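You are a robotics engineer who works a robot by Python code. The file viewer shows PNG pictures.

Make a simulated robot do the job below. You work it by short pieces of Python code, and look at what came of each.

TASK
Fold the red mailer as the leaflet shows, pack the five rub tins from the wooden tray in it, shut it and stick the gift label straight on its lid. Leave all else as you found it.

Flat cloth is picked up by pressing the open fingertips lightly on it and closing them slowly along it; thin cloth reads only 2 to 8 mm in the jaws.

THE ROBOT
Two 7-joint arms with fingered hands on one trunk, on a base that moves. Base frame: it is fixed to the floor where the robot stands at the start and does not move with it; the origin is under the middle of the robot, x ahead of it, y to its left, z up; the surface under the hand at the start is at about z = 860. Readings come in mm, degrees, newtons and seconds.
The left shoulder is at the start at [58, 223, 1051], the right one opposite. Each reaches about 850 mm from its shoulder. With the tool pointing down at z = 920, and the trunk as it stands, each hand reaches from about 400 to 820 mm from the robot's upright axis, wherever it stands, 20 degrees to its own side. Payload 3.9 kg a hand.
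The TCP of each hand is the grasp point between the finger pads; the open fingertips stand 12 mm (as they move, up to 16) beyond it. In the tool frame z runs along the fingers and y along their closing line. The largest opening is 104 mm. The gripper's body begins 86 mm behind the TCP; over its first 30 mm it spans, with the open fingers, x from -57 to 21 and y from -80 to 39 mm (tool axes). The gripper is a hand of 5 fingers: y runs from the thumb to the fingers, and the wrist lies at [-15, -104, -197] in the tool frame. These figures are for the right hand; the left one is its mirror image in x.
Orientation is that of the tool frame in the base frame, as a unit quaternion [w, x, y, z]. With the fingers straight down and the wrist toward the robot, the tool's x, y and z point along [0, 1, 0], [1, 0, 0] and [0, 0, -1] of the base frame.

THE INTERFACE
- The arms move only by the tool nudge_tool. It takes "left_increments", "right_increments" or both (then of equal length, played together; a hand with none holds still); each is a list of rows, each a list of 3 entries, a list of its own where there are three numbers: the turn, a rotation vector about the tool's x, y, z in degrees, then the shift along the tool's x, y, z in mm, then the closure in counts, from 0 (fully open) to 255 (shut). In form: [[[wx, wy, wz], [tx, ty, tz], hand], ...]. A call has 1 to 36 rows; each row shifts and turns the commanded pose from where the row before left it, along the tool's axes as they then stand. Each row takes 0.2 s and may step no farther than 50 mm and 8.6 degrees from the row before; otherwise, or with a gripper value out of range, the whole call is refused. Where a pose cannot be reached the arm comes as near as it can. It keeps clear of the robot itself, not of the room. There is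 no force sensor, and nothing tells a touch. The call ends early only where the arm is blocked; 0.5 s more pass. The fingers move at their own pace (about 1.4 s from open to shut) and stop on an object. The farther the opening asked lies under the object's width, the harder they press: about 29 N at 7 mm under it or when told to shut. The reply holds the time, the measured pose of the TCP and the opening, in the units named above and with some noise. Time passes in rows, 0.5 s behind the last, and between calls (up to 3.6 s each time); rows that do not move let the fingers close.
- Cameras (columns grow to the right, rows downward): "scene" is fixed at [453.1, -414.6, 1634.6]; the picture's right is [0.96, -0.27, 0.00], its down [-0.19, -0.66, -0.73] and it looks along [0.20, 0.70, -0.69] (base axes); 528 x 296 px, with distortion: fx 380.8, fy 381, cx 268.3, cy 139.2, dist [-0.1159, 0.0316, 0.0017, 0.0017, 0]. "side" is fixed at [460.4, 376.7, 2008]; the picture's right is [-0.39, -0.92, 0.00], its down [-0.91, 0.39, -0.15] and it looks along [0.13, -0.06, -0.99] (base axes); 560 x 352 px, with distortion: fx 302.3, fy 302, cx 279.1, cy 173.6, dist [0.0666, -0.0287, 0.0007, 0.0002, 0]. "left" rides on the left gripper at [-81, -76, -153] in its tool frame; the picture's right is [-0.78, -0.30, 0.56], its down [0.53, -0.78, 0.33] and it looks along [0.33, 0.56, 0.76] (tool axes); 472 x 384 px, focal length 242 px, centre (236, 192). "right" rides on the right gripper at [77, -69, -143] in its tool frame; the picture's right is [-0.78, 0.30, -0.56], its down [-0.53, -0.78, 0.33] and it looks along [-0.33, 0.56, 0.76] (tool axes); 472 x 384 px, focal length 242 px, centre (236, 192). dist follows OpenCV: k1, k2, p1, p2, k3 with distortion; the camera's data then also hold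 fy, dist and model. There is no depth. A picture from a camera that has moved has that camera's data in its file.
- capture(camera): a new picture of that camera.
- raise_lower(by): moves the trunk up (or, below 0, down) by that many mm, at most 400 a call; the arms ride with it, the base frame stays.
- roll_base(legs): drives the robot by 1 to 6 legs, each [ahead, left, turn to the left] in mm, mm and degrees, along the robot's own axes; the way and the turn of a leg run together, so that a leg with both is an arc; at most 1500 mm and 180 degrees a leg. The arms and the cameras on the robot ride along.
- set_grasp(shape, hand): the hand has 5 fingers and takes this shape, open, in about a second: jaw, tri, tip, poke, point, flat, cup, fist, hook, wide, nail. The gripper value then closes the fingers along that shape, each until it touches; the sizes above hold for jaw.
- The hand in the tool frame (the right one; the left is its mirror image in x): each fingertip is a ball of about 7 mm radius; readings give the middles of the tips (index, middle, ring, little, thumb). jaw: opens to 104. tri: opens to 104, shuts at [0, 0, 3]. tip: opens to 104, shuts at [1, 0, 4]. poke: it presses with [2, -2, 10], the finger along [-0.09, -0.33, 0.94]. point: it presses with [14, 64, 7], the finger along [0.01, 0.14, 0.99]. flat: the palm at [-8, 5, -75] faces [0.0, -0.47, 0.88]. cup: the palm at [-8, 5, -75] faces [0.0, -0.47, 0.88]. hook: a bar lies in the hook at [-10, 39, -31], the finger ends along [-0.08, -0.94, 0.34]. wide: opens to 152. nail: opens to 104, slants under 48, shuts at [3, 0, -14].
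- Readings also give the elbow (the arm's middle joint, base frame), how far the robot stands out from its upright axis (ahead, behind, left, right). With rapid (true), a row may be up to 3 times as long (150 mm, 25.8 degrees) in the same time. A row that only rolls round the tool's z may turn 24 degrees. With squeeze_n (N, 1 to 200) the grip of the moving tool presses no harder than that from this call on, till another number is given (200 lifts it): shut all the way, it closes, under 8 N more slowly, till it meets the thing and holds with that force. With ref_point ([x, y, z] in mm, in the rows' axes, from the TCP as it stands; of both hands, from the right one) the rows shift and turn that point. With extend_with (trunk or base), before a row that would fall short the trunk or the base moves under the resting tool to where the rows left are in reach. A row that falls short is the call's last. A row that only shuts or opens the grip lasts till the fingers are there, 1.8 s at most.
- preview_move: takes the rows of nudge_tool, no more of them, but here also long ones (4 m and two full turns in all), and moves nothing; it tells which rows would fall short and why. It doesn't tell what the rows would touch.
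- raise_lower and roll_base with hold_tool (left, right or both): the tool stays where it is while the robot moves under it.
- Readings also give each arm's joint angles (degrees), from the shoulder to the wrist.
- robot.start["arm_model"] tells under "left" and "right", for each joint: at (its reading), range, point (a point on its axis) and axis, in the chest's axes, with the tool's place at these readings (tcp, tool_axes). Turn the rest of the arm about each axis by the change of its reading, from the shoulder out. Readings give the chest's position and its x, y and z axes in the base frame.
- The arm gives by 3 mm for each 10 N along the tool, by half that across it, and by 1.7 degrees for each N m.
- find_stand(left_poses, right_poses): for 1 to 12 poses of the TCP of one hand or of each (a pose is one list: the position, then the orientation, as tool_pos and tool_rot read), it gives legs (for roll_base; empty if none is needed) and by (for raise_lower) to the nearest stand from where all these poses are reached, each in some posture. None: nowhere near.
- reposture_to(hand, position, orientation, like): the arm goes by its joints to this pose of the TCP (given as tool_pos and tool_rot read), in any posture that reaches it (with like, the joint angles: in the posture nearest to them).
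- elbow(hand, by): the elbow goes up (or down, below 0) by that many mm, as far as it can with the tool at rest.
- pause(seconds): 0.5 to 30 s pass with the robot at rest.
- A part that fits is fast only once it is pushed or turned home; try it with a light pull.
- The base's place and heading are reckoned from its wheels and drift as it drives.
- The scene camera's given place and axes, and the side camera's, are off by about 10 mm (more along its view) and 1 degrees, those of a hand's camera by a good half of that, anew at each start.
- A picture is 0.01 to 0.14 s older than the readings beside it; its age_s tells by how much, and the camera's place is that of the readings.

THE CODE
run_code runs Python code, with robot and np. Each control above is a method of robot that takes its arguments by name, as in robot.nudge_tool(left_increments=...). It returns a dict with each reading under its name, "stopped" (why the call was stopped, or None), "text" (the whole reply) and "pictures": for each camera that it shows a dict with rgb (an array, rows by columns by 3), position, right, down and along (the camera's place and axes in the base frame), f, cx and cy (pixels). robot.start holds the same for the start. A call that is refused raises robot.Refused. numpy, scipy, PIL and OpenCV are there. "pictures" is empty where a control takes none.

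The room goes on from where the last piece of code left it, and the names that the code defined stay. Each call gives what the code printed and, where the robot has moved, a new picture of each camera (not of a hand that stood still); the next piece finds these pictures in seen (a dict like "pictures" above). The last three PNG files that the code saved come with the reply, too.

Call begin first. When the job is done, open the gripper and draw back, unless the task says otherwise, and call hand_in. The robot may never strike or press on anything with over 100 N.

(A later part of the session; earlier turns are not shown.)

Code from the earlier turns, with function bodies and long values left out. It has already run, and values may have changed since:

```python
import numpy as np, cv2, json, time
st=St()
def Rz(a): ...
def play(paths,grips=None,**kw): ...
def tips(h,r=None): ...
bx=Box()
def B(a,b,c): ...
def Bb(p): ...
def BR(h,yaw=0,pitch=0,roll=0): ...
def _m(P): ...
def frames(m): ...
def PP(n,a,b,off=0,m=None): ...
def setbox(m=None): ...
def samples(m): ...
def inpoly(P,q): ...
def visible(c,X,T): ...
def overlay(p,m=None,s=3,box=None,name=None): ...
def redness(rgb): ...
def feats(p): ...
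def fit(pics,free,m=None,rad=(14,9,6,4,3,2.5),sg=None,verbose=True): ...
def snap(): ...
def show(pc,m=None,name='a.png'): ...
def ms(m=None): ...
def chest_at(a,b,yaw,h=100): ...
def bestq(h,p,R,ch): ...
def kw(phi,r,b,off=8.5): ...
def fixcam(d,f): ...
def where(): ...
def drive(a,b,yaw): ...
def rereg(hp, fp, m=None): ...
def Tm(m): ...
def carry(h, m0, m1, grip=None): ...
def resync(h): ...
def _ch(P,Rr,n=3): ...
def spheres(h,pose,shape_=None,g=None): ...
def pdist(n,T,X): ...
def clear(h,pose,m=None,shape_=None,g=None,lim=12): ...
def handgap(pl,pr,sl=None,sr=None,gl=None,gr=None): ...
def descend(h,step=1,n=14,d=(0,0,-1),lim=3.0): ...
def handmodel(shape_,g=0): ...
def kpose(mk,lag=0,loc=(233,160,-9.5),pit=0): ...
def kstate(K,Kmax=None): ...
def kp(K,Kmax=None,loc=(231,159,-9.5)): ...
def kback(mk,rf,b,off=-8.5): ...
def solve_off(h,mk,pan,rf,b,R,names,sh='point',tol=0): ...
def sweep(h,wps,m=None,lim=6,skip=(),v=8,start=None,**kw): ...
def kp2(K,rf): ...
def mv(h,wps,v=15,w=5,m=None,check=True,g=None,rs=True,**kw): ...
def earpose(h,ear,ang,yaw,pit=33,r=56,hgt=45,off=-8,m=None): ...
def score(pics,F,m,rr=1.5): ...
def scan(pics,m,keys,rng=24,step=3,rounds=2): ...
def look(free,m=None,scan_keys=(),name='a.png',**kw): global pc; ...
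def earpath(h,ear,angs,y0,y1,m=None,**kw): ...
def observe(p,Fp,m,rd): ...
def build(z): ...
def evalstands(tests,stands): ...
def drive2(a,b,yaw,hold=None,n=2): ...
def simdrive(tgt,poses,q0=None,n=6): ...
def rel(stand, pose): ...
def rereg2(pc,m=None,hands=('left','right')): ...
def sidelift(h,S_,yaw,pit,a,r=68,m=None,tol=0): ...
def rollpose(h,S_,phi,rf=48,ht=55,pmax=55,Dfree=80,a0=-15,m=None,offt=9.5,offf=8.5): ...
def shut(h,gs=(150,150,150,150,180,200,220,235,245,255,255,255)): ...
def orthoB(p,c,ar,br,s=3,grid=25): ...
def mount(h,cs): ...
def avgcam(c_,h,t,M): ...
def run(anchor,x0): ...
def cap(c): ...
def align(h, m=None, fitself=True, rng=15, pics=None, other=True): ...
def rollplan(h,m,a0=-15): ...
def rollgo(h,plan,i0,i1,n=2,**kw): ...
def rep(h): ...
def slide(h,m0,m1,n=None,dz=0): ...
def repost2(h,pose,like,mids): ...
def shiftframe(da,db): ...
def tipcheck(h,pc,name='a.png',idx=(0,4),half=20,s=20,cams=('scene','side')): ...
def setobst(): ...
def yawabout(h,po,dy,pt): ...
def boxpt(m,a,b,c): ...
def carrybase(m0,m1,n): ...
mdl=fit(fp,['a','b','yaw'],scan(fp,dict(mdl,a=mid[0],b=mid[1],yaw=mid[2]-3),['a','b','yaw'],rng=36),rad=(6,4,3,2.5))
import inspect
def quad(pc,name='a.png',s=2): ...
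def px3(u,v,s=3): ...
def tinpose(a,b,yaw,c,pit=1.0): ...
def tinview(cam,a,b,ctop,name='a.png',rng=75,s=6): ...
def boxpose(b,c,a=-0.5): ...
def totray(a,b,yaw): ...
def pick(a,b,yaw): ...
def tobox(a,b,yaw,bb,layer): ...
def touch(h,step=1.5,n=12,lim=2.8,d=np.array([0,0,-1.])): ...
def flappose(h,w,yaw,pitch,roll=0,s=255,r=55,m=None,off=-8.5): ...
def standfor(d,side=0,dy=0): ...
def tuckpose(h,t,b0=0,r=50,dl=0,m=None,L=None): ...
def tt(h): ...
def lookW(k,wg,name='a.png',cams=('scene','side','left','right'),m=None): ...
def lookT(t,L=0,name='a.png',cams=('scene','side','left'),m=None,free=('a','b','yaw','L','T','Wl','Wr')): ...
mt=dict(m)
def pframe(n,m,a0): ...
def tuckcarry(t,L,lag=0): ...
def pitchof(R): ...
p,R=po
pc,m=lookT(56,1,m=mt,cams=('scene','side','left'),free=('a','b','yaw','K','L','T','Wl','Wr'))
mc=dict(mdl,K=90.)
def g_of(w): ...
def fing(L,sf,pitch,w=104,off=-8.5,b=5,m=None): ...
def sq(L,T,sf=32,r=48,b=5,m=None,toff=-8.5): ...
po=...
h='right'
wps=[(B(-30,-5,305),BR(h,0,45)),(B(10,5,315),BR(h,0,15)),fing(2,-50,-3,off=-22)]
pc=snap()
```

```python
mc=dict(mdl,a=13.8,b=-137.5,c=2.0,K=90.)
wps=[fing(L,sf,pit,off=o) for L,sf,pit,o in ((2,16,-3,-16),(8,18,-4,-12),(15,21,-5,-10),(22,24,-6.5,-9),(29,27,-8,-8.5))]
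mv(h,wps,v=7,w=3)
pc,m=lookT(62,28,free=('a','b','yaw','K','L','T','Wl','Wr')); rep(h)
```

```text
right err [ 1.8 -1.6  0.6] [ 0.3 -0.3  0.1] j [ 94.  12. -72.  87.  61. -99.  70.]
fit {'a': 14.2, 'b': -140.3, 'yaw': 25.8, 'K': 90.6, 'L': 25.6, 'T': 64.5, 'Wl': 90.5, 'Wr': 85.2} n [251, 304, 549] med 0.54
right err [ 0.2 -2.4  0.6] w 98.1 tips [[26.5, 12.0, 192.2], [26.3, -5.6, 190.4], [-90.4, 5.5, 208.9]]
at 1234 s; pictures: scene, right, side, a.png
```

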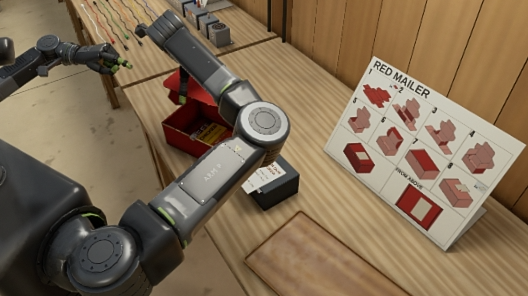

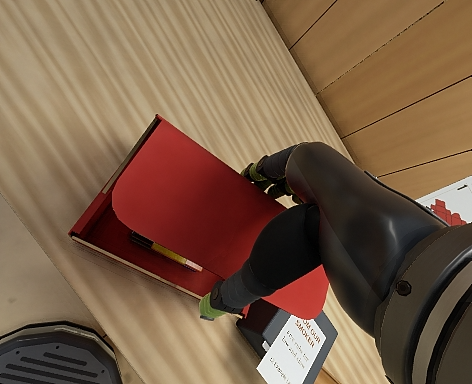

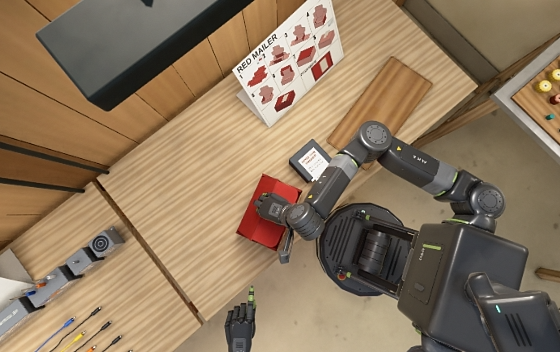

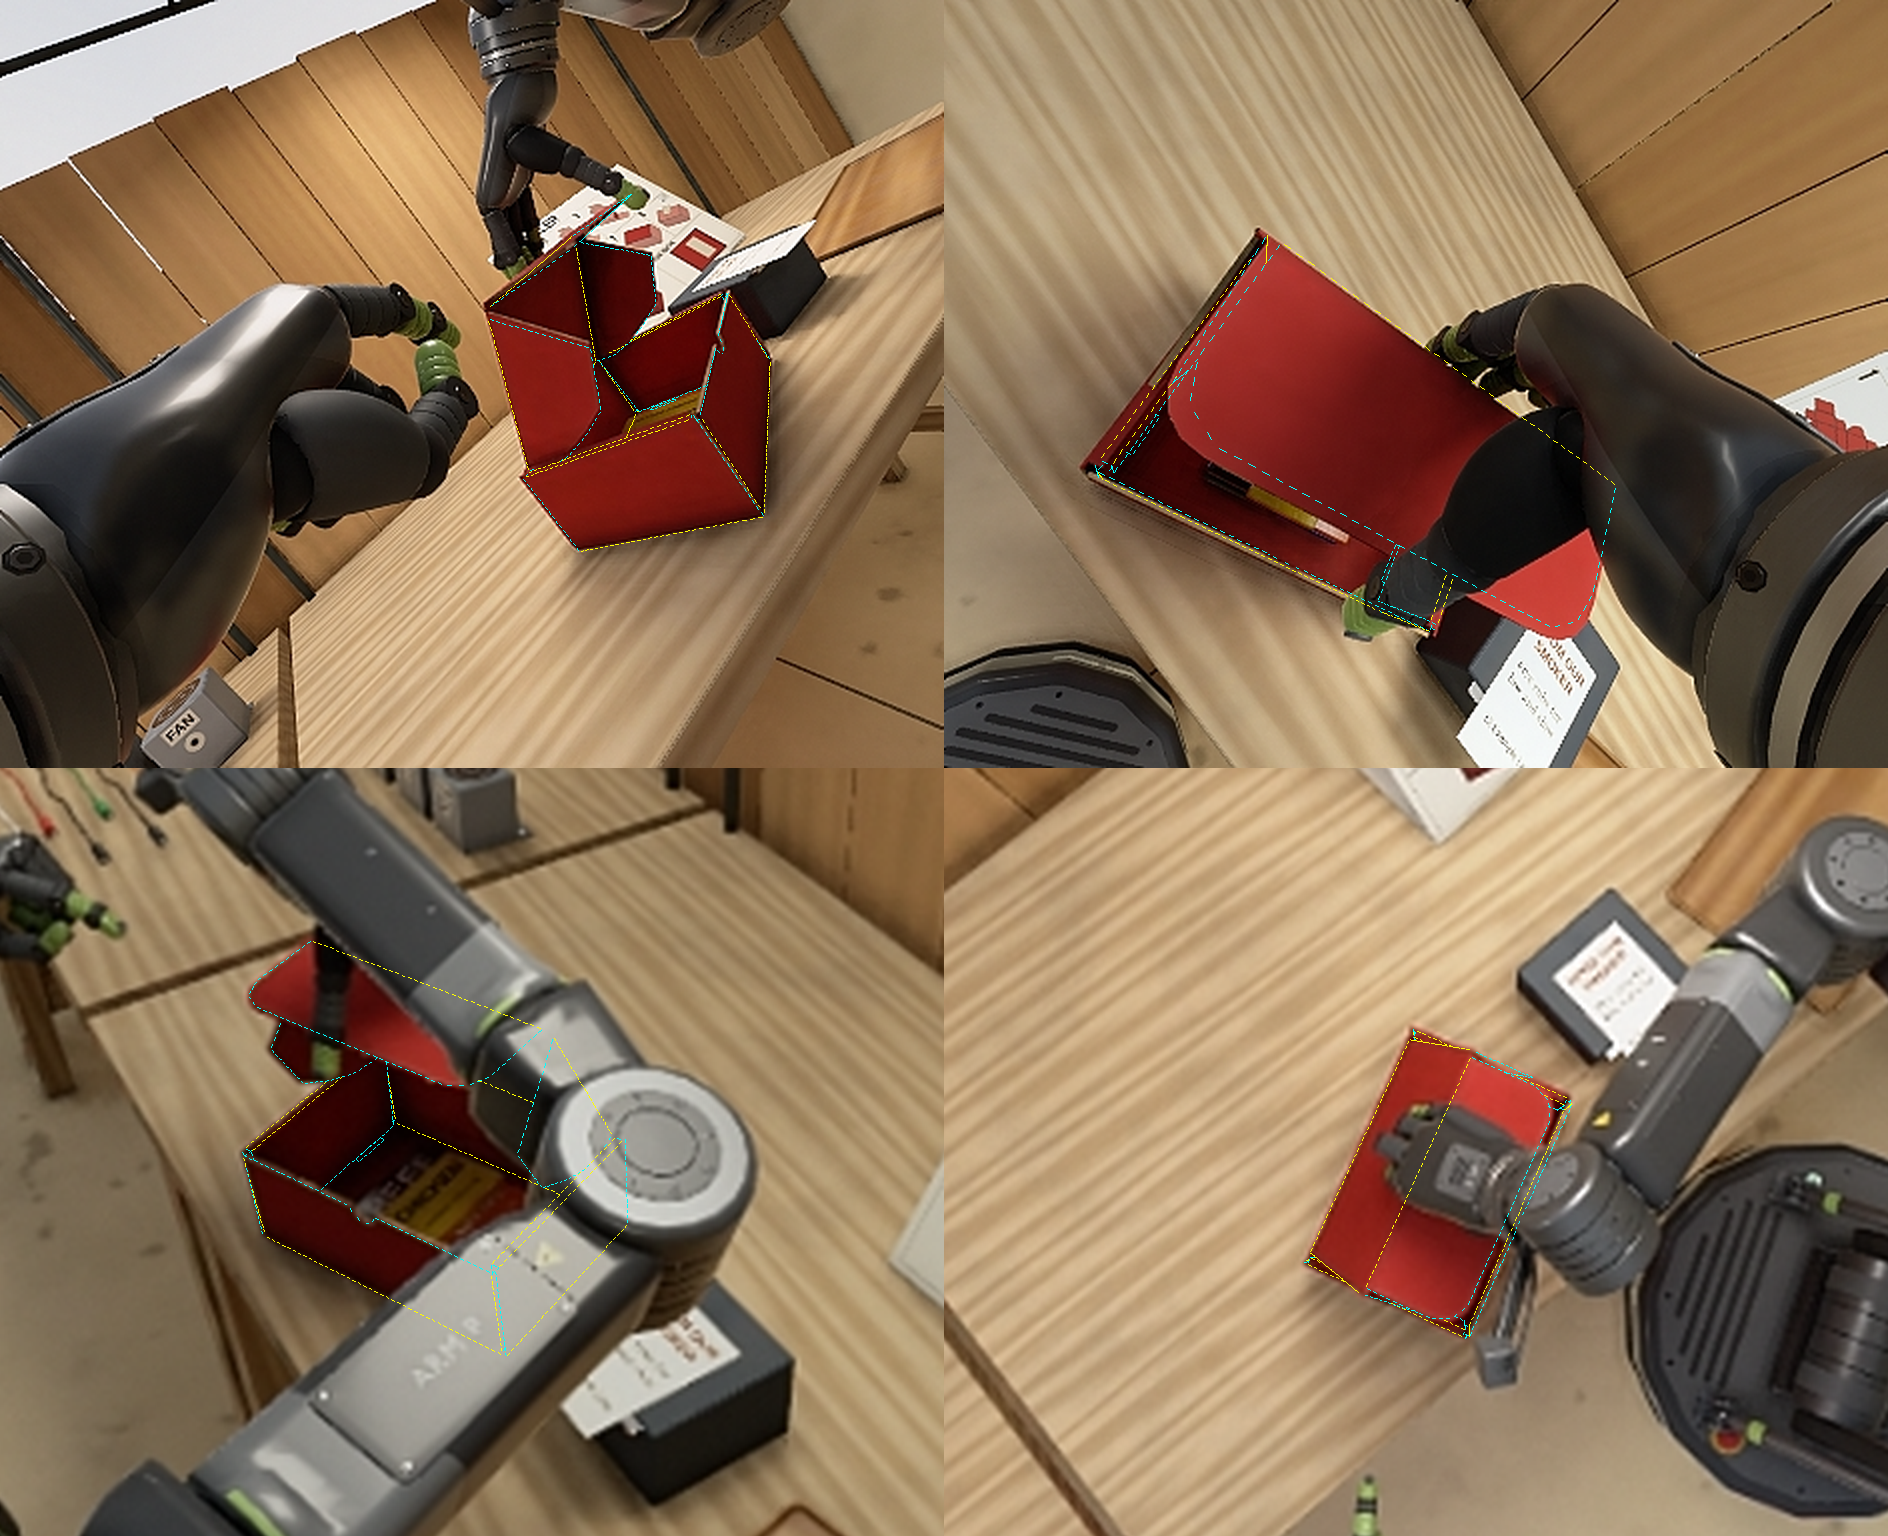

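```python
wps=[fing(L,sf,pit) for L,sf,pit in ((36,29,-10),(43,31,-12),(51,32,-13))]
mv(h,wps,v=7,w=3)
pc,m=lookT(64,49,free=('a','b','yaw','K','L','T')); rep(h)
mr=fit([pc['right']],['a','b','c','L','T'],dict(mc,L=m['L'],T=m['T']),rad=(9,6,4,3,2.5)); overlay(pc['right'],mr,s=3,name='b.png')
overlay(pc['left'],m,s=7,box=(230,70,410,290),name='c.png')
```

```text
right err [ 0.1 -0.4  0. ] [ 0.1 -0.4  0.1] j [  95.   14.  -75.   91.   68. -100.   74.]
fit {'a': 3.2, 'b': -145.7, 'yaw': 25.9, 'K': 96.1, 'L': 33.1, 'T': 71.4} n [205, 270, 364] med 0.62
right err [-0.2 -0.4  0. ] w 98.7 tips [[-6.1, 14.6, 162.5], [-6.4, -3.4, 160.9], [-123.1, 7.2, 190.0]]
fit {'a': 26.5, 'b': -129.8, 'c': 8.1, 'L': 42.1, 'T': 52.3} n [122] med 0.6
at 1236 s; pictures: scene, right, side, a.png, b.png, c.png
```

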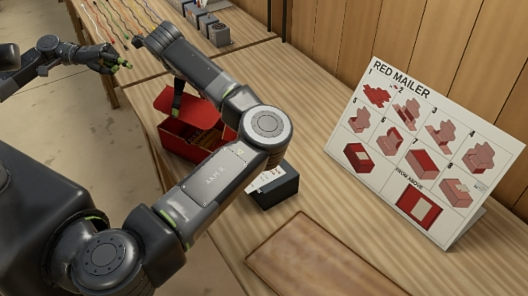

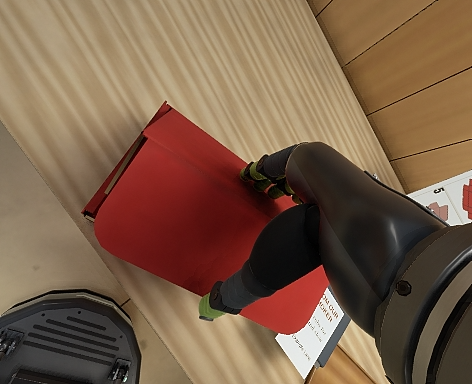

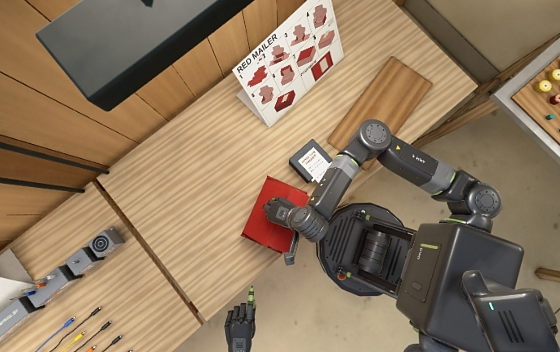

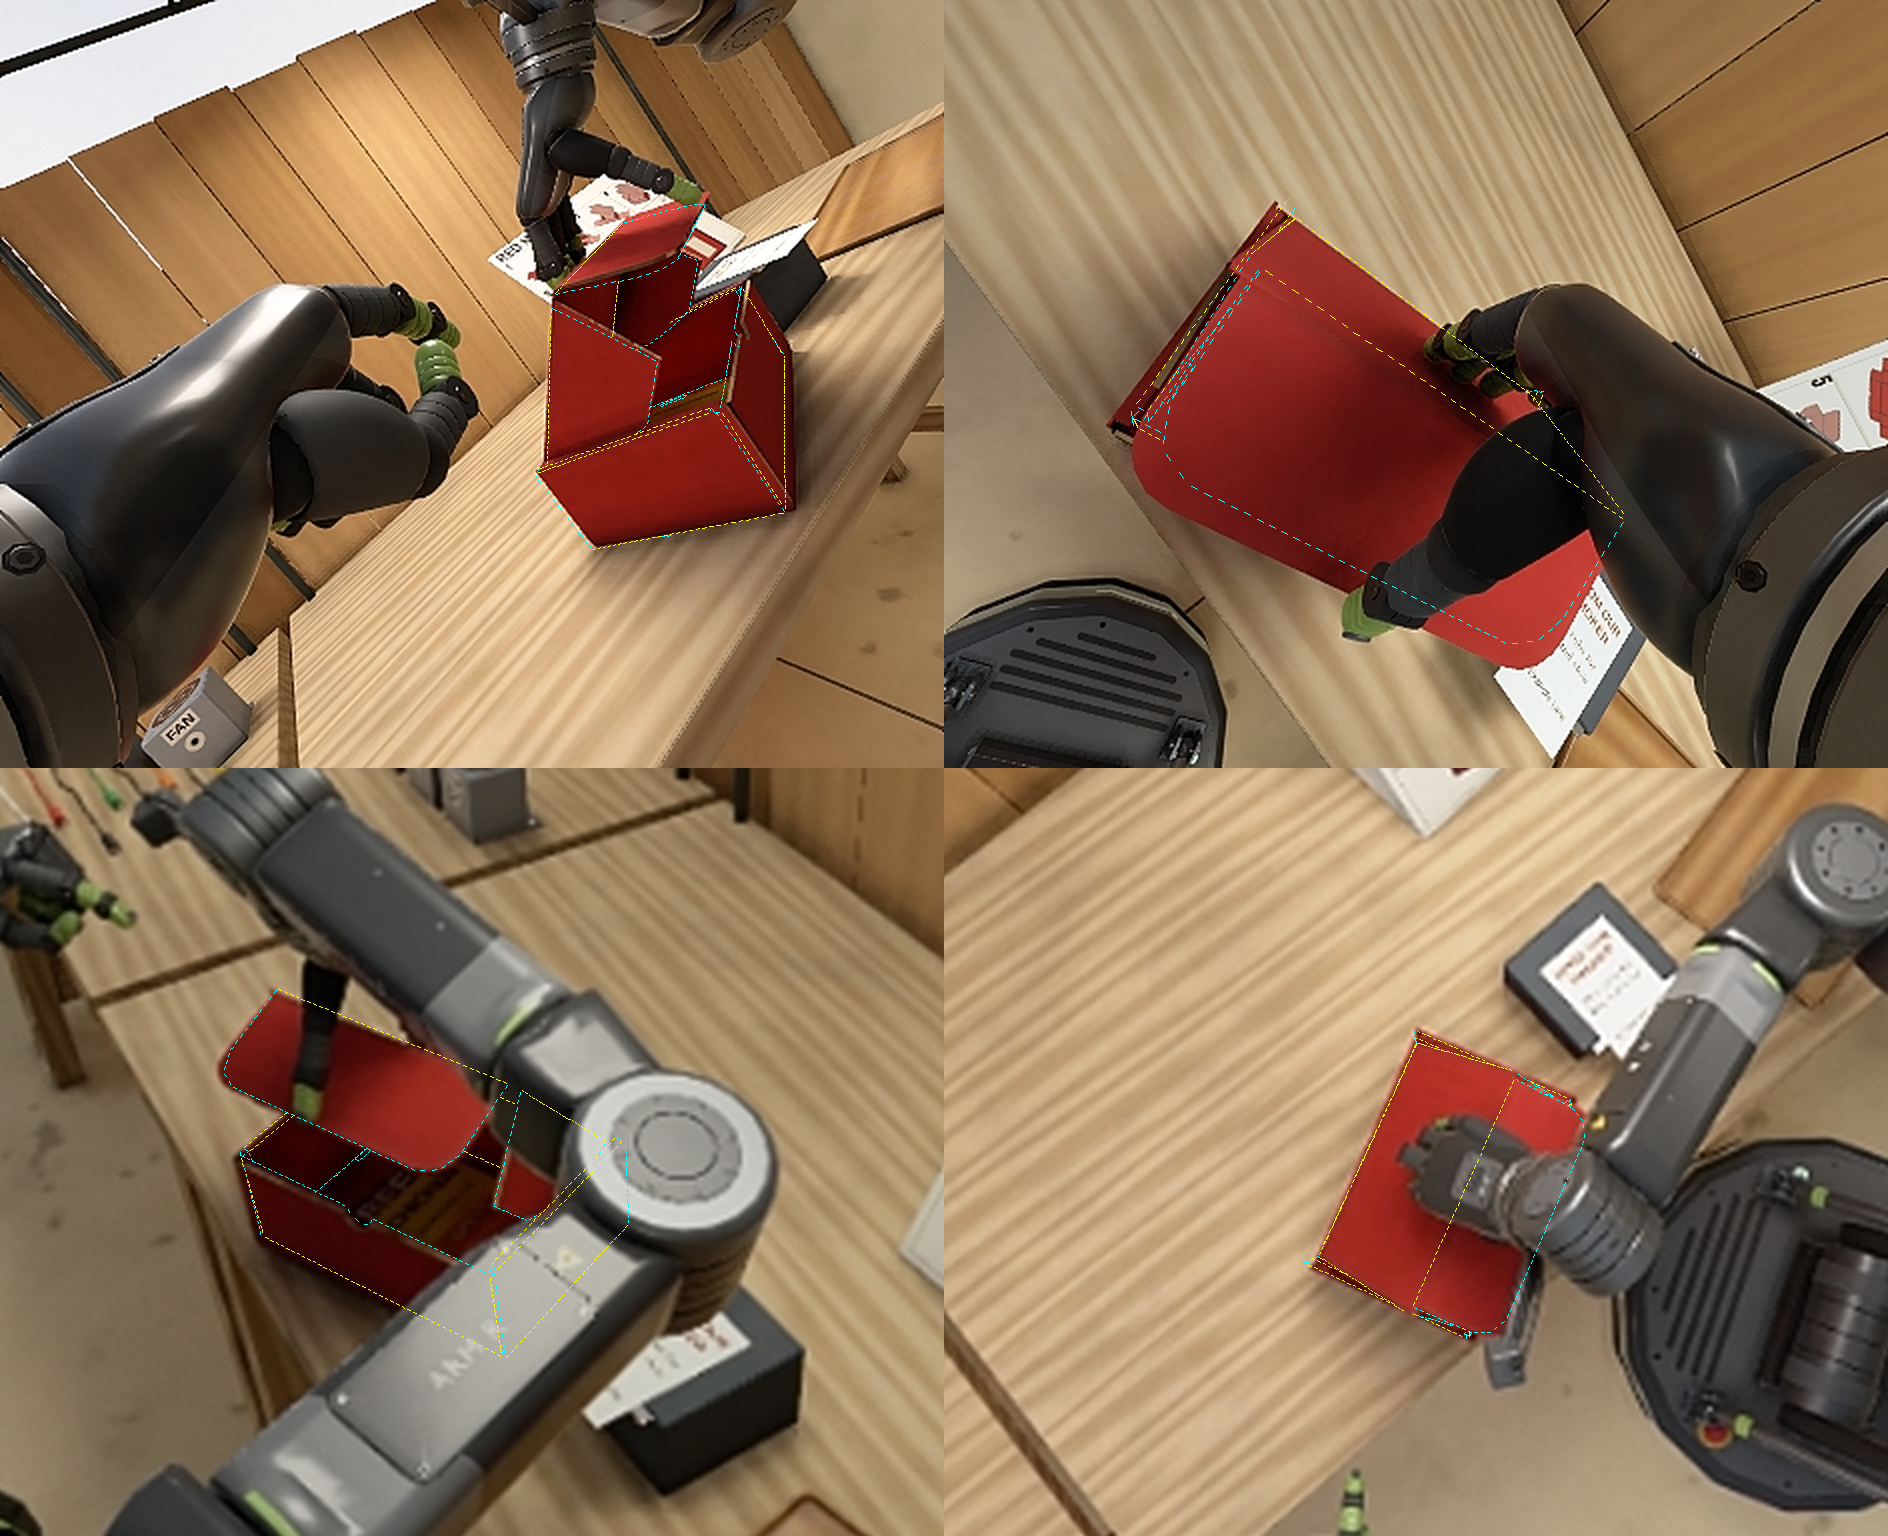

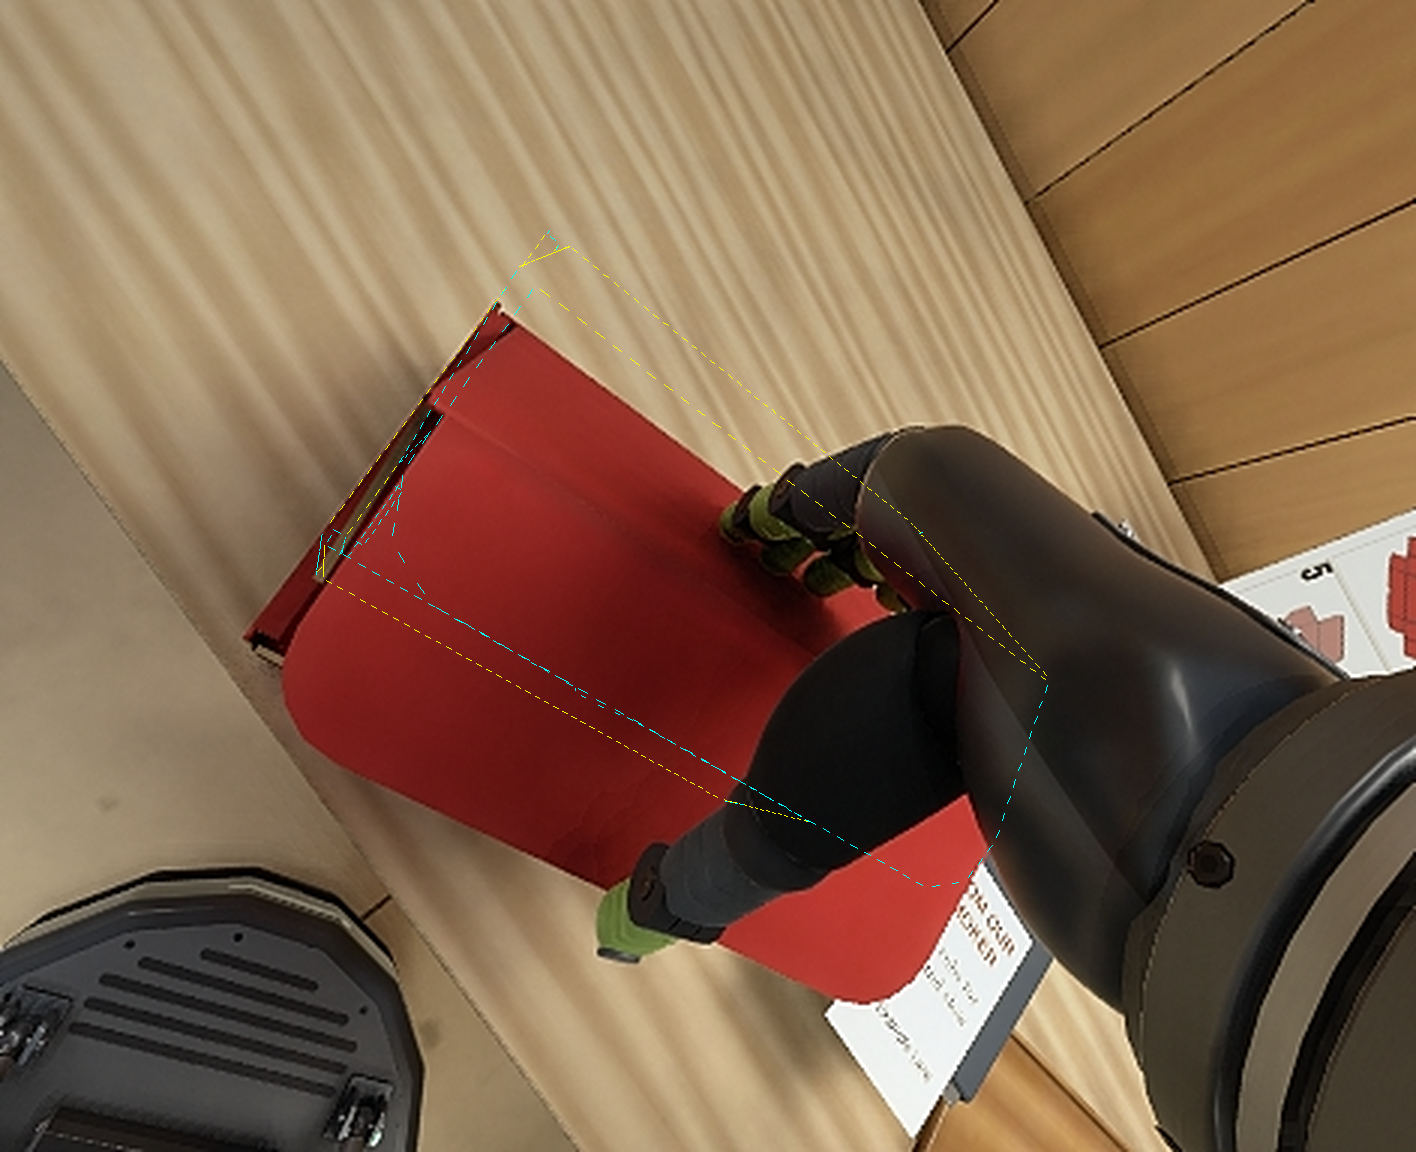

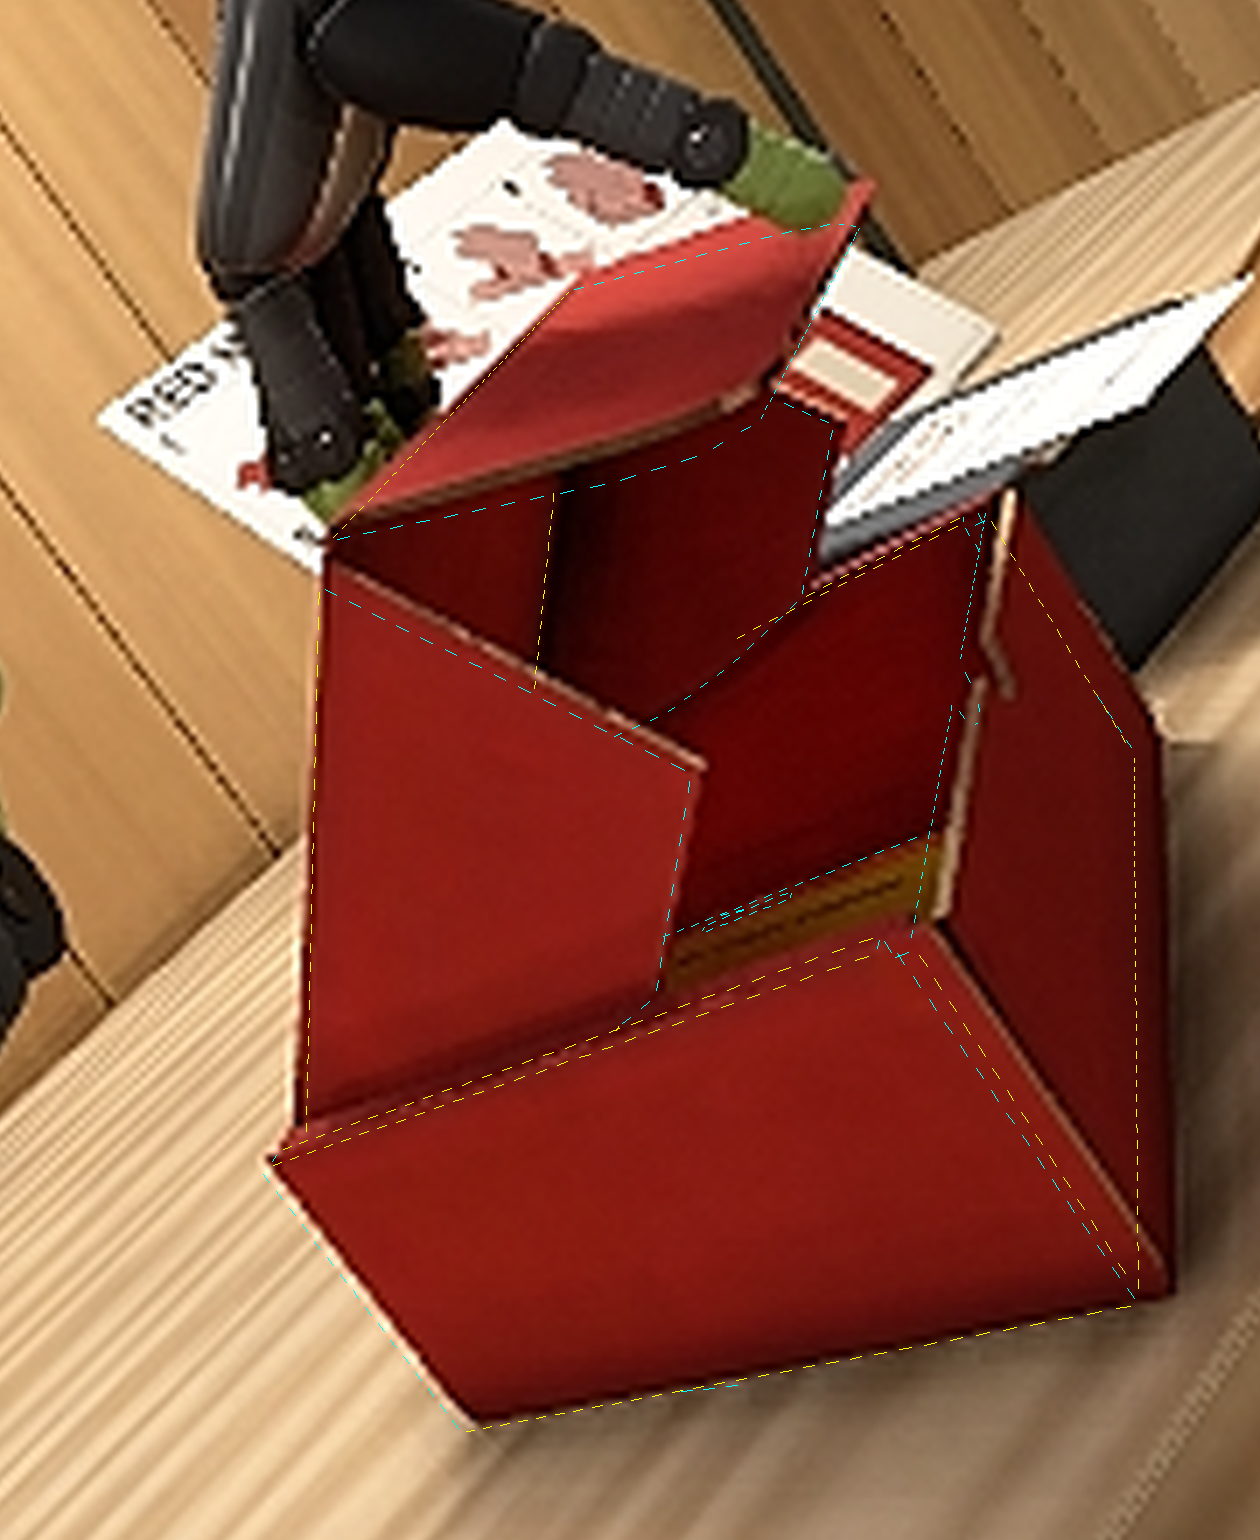

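```python
def lookS(m0,name='a.png',cams=('scene','side','left'),free=('a','b','yaw','L','T'),pc=None):
    pc=pc or snap(); P3=[pc[c] for c in cams]; m=dict(m0)
    best=None
    for da in (-16,-8,0,8,16):
        d=Rz(m['yaw'])[:2,:2]@[da,0]; mm=dict(m,a=m['a']+d[0],b=m['b']+d[1])
        mm=scan(P3,mm,['L','T'],rng=18); mm=fit(P3,list(free),mm,rad=(6,4,3,2.5),verbose=False); s_=score(P3,mm)
        if best is None or s_>best[0]: best=(s_,mm)
    m=fit(P3,list(free),best[1],rad=(4,3,2.5)); show(pc,m,name); return pc,m
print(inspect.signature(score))
pc,m=lookS(dict(mdl,K=90.5,L=39,T=64,a=0,b=-147,Wl=90,Wr=89),pc=pc)
print(score([pc[c] for c in ('scene','side','left')],m),score([pc[c] for c in ('scene','side','left')],mdl))
```

```text
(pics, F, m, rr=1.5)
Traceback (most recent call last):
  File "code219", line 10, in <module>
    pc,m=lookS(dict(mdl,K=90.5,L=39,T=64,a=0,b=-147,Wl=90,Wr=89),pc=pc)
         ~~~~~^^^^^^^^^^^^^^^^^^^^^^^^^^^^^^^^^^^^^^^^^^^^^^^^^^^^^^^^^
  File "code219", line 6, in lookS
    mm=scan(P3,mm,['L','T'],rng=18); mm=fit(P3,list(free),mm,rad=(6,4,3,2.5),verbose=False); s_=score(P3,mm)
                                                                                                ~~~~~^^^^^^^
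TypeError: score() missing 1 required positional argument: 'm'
at 1236 s; pictures: none, as the robot has not moved
```

```python
def lookS(m0,name='a.png',cams=('scene','side','left'),free=('a','b','yaw','L','T'),pc=None):
    pc=pc or snap(); P3=[pc[c] for c in cams]
    m=scan(P3,dict(m0),['a','b','L','T'],rng=18,step=2,rounds=3)
    m=fit(P3,list(free),m,rad=(6,4,3,2.5)); show(pc,m,name); return pc,m
pc,m=lookS(dict(mdl,K=90.5,L=39,T=64,a=-1,b=-148,Wl=90,Wr=89),pc=pc,free=('a','b','yaw','K','L','T'))
overlay(pc['left'],m,s=7,box=(230,70,410,290),name='c.png')
```

```text
fit {'a': -2.8, 'b': -149.1, 'yaw': 25.9, 'K': 93.5, 'L': 35.1, 'T': 71.4} n [235, 229, 462] med 0.51
at 1236 s; pictures: a.png, c.png
```

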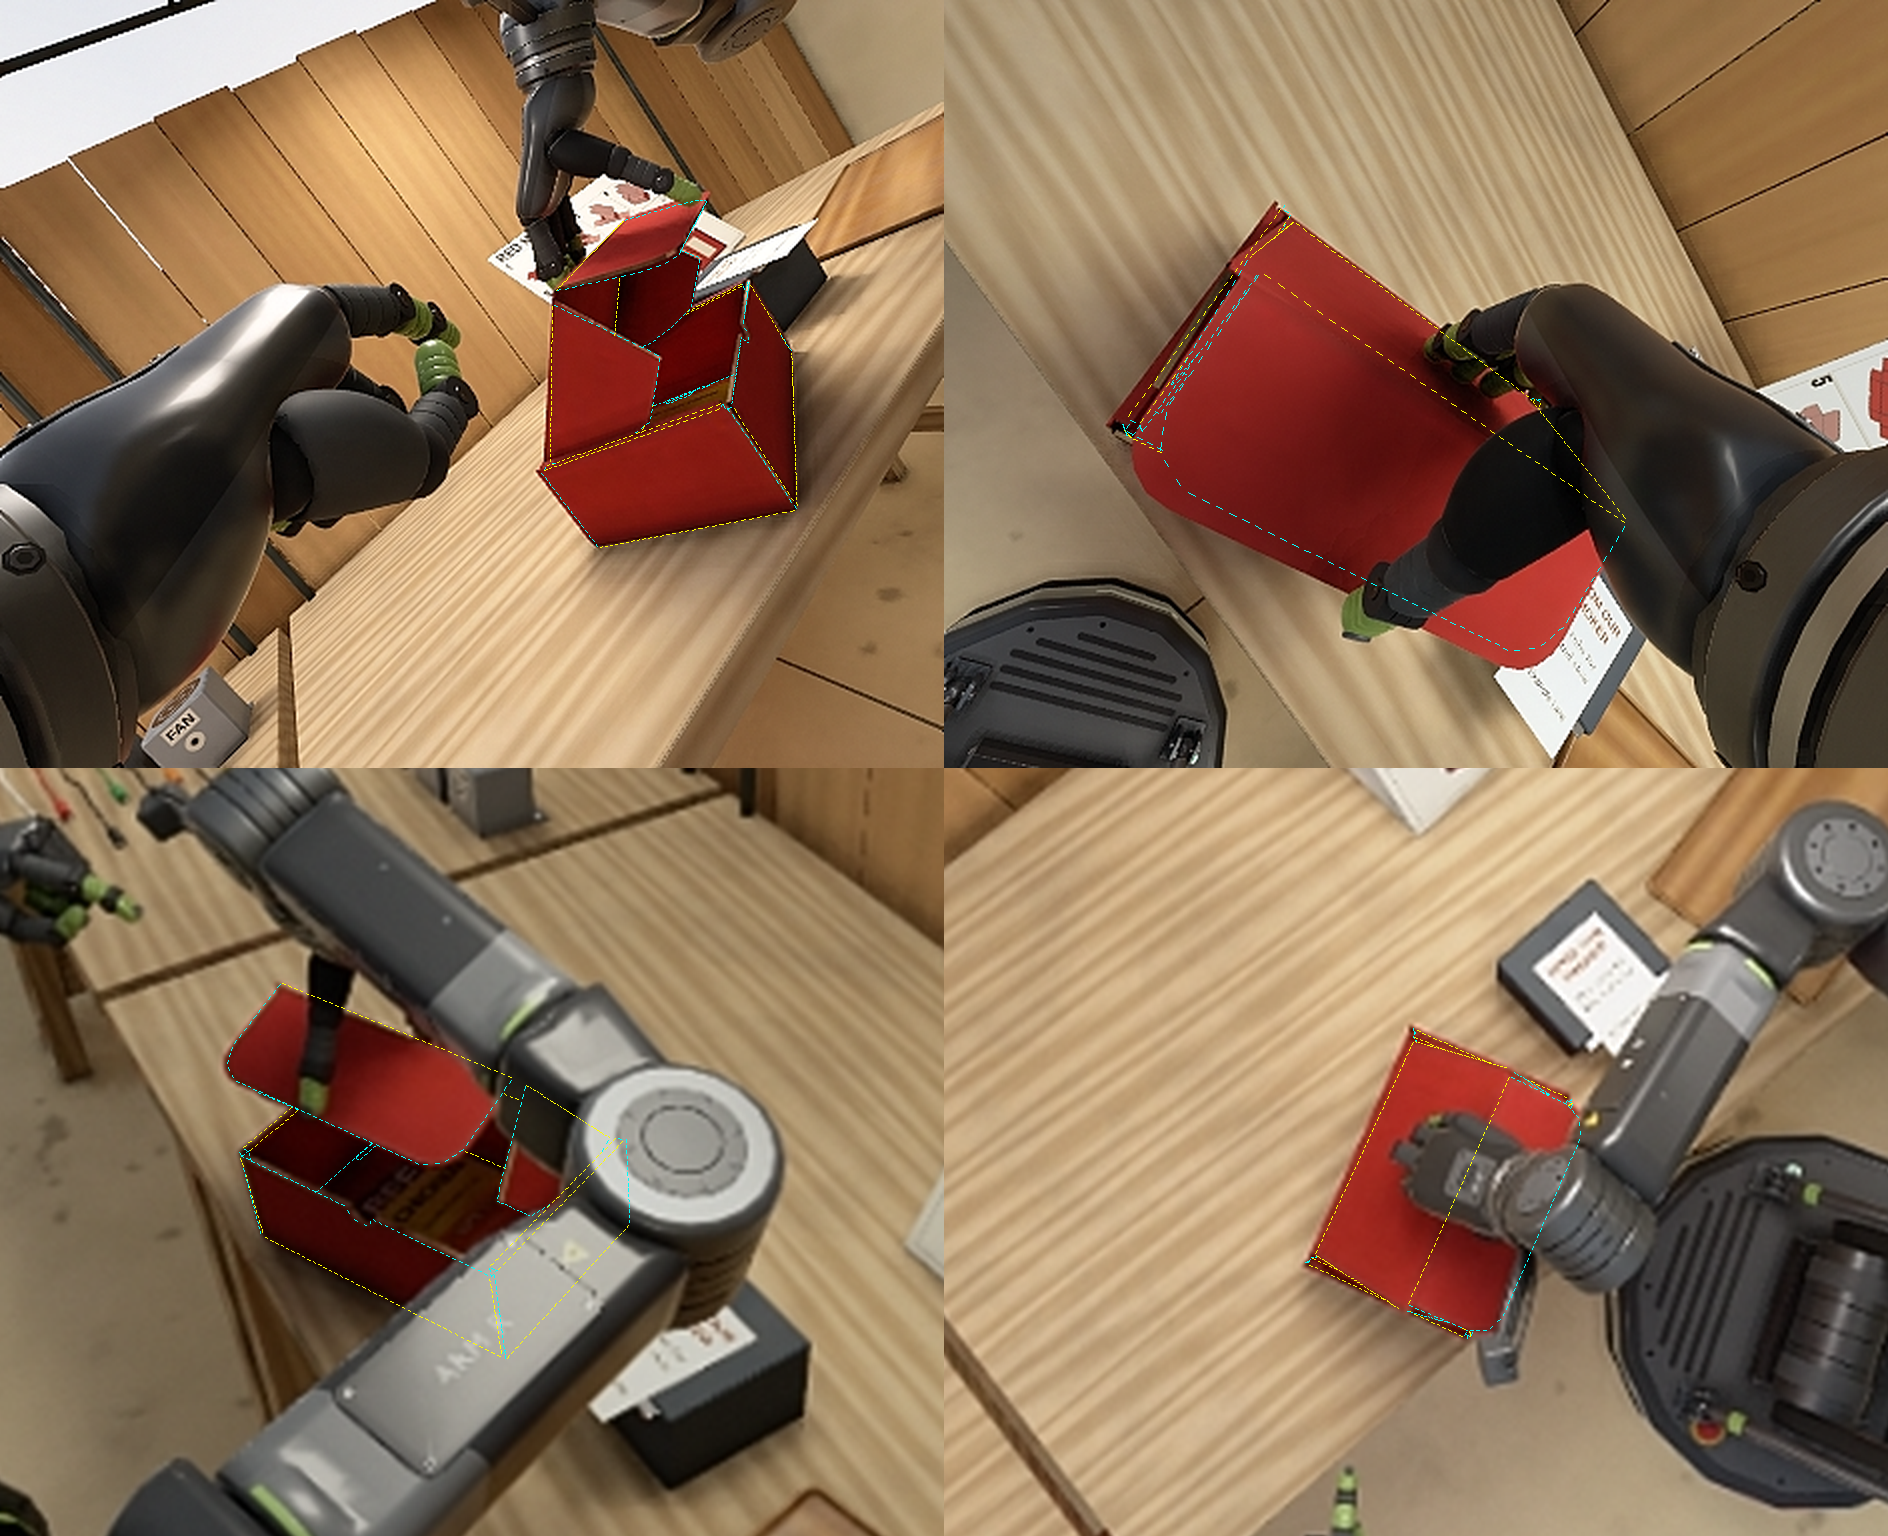

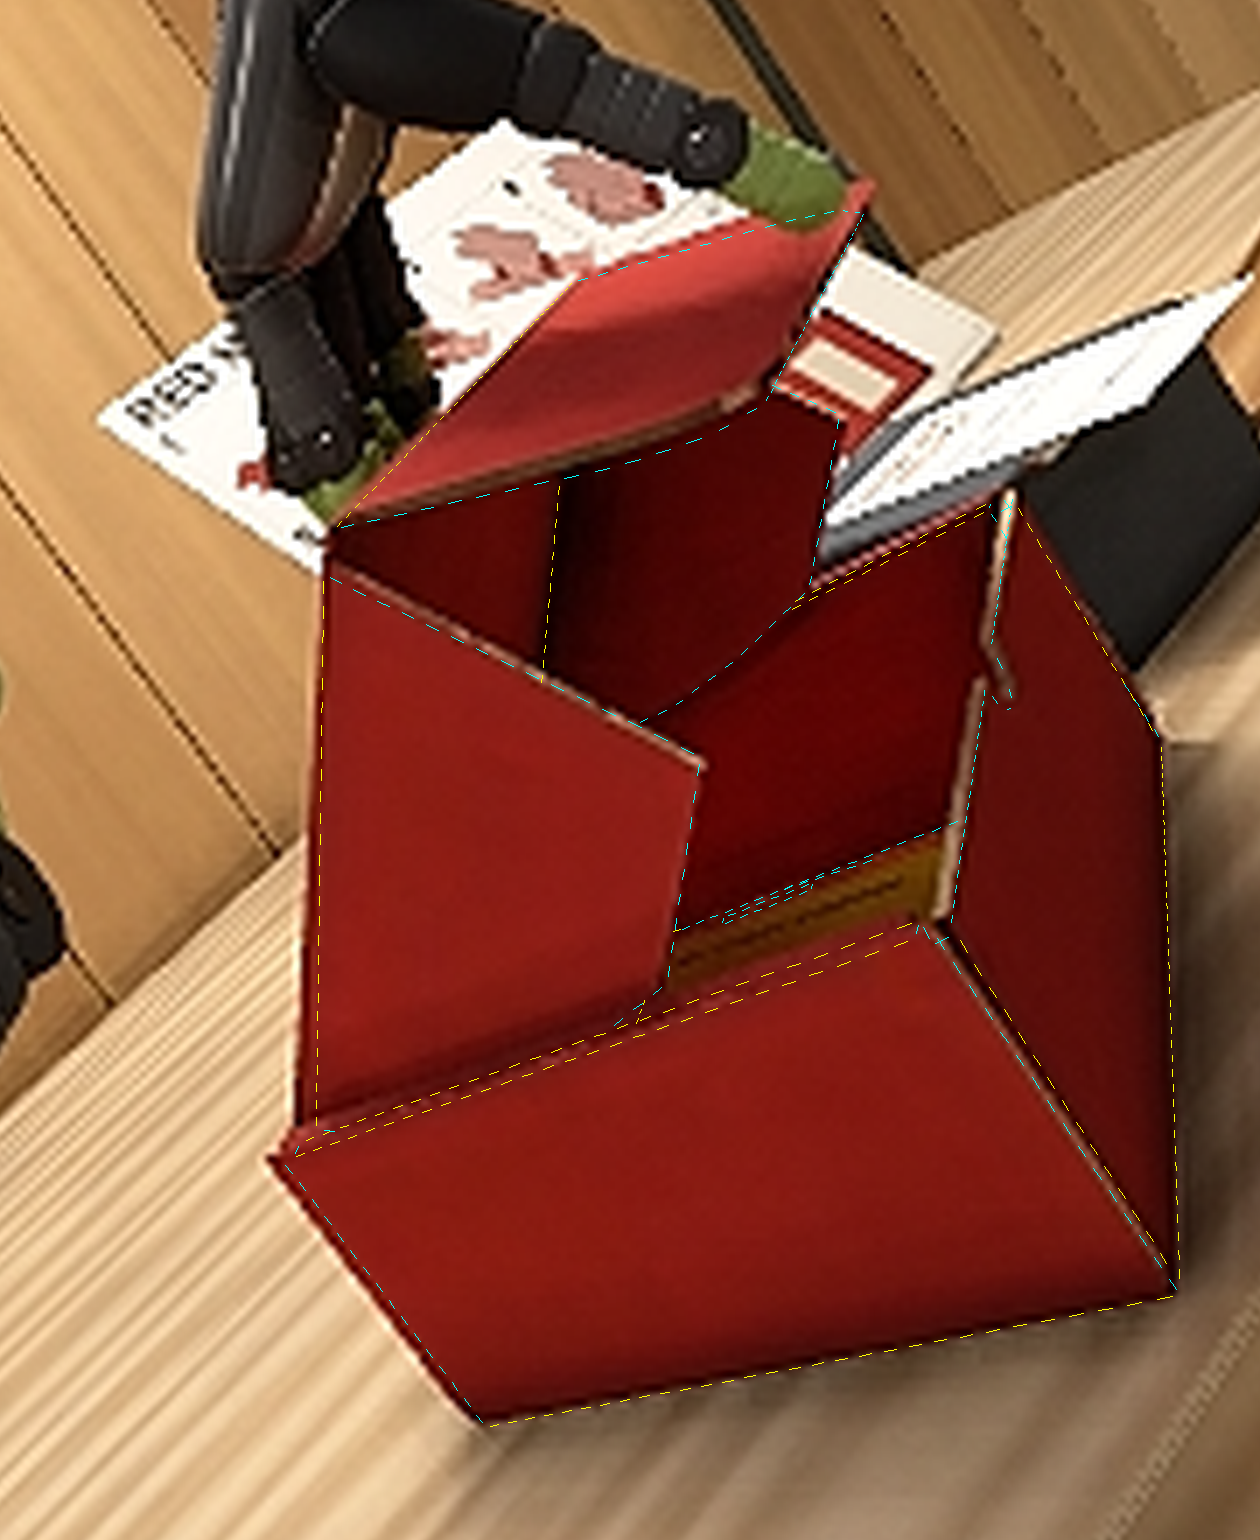

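```python
dmc=np.array([mc['a']-mdl['a'],mc['b']-mdl['b']]); print(dmc)
def updm(m):
    global mc
    mdl.update(m); setbox(); mc=dict(mdl,a=mdl['a']+dmc[0],b=mdl['b']+dmc[1],c=2.0,K=90.,L=mdl['L']+mdl['K']-90)
updm(dict(m,a=m['a']+.7,b=m['b']+.3,K=92,L=36.6,T=67))
O,X=pframe('L',mc,301); print([(X.T@(t-O)).round(1) for t in tips(h)[:3]]); O,X=pframe('T',mc,301); print((X.T@(tips(h)[4]-O)).round(1))
wps=[fing(L,sf,pit) for L,sf,pit in ((42,44,-13),(47,45,-12),(53,46,-11))]
print([Bb(w[0]) for w in wps],Bb(st.cmd[h][0]))
mv(h,wps,v=6,w=3)
pc,m=lookS(dict(mdl,L=50,T=66),free=('a','b','yaw','L','T')); rep(h)
overlay(pc['left'],m,s=7,box=(230,70,410,290),name='c.png')
```

```text
[-0.8  3. ]
[array([-43.5,  11.7,  -0.3]), array([-44.6,  -6.3,   1. ]), array([-41.6, -22.3,  -1.5])]
[ 88.    3.9 -18. ]
[array([-42.3,   8.1, 180.6]), array([-48.7,   8.1, 173.3]), array([-55.5,   8.1, 164.3])] [-44.9   8.  177.6]
right err [ 0.7 -1.9 -0.3] [ 0.1 -0.1  0.1] j [  94.   15.  -76.   95.   65. -100.   78.]
fit {'a': -4.6, 'b': -149.9, 'yaw': 25.7, 'L': 47.6, 'T': 67.2} n [255, 229, 399] med 0.77
right err [-0.8 -1.9 -0.3] w 95.8 tips [[-1.2, 12.8, 151.3], [1.5, -5.2, 148.6], [-116.1, 5.7, 174.5]]
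at 1239 s; pictures: scene, right, side, a.png, c.png
```

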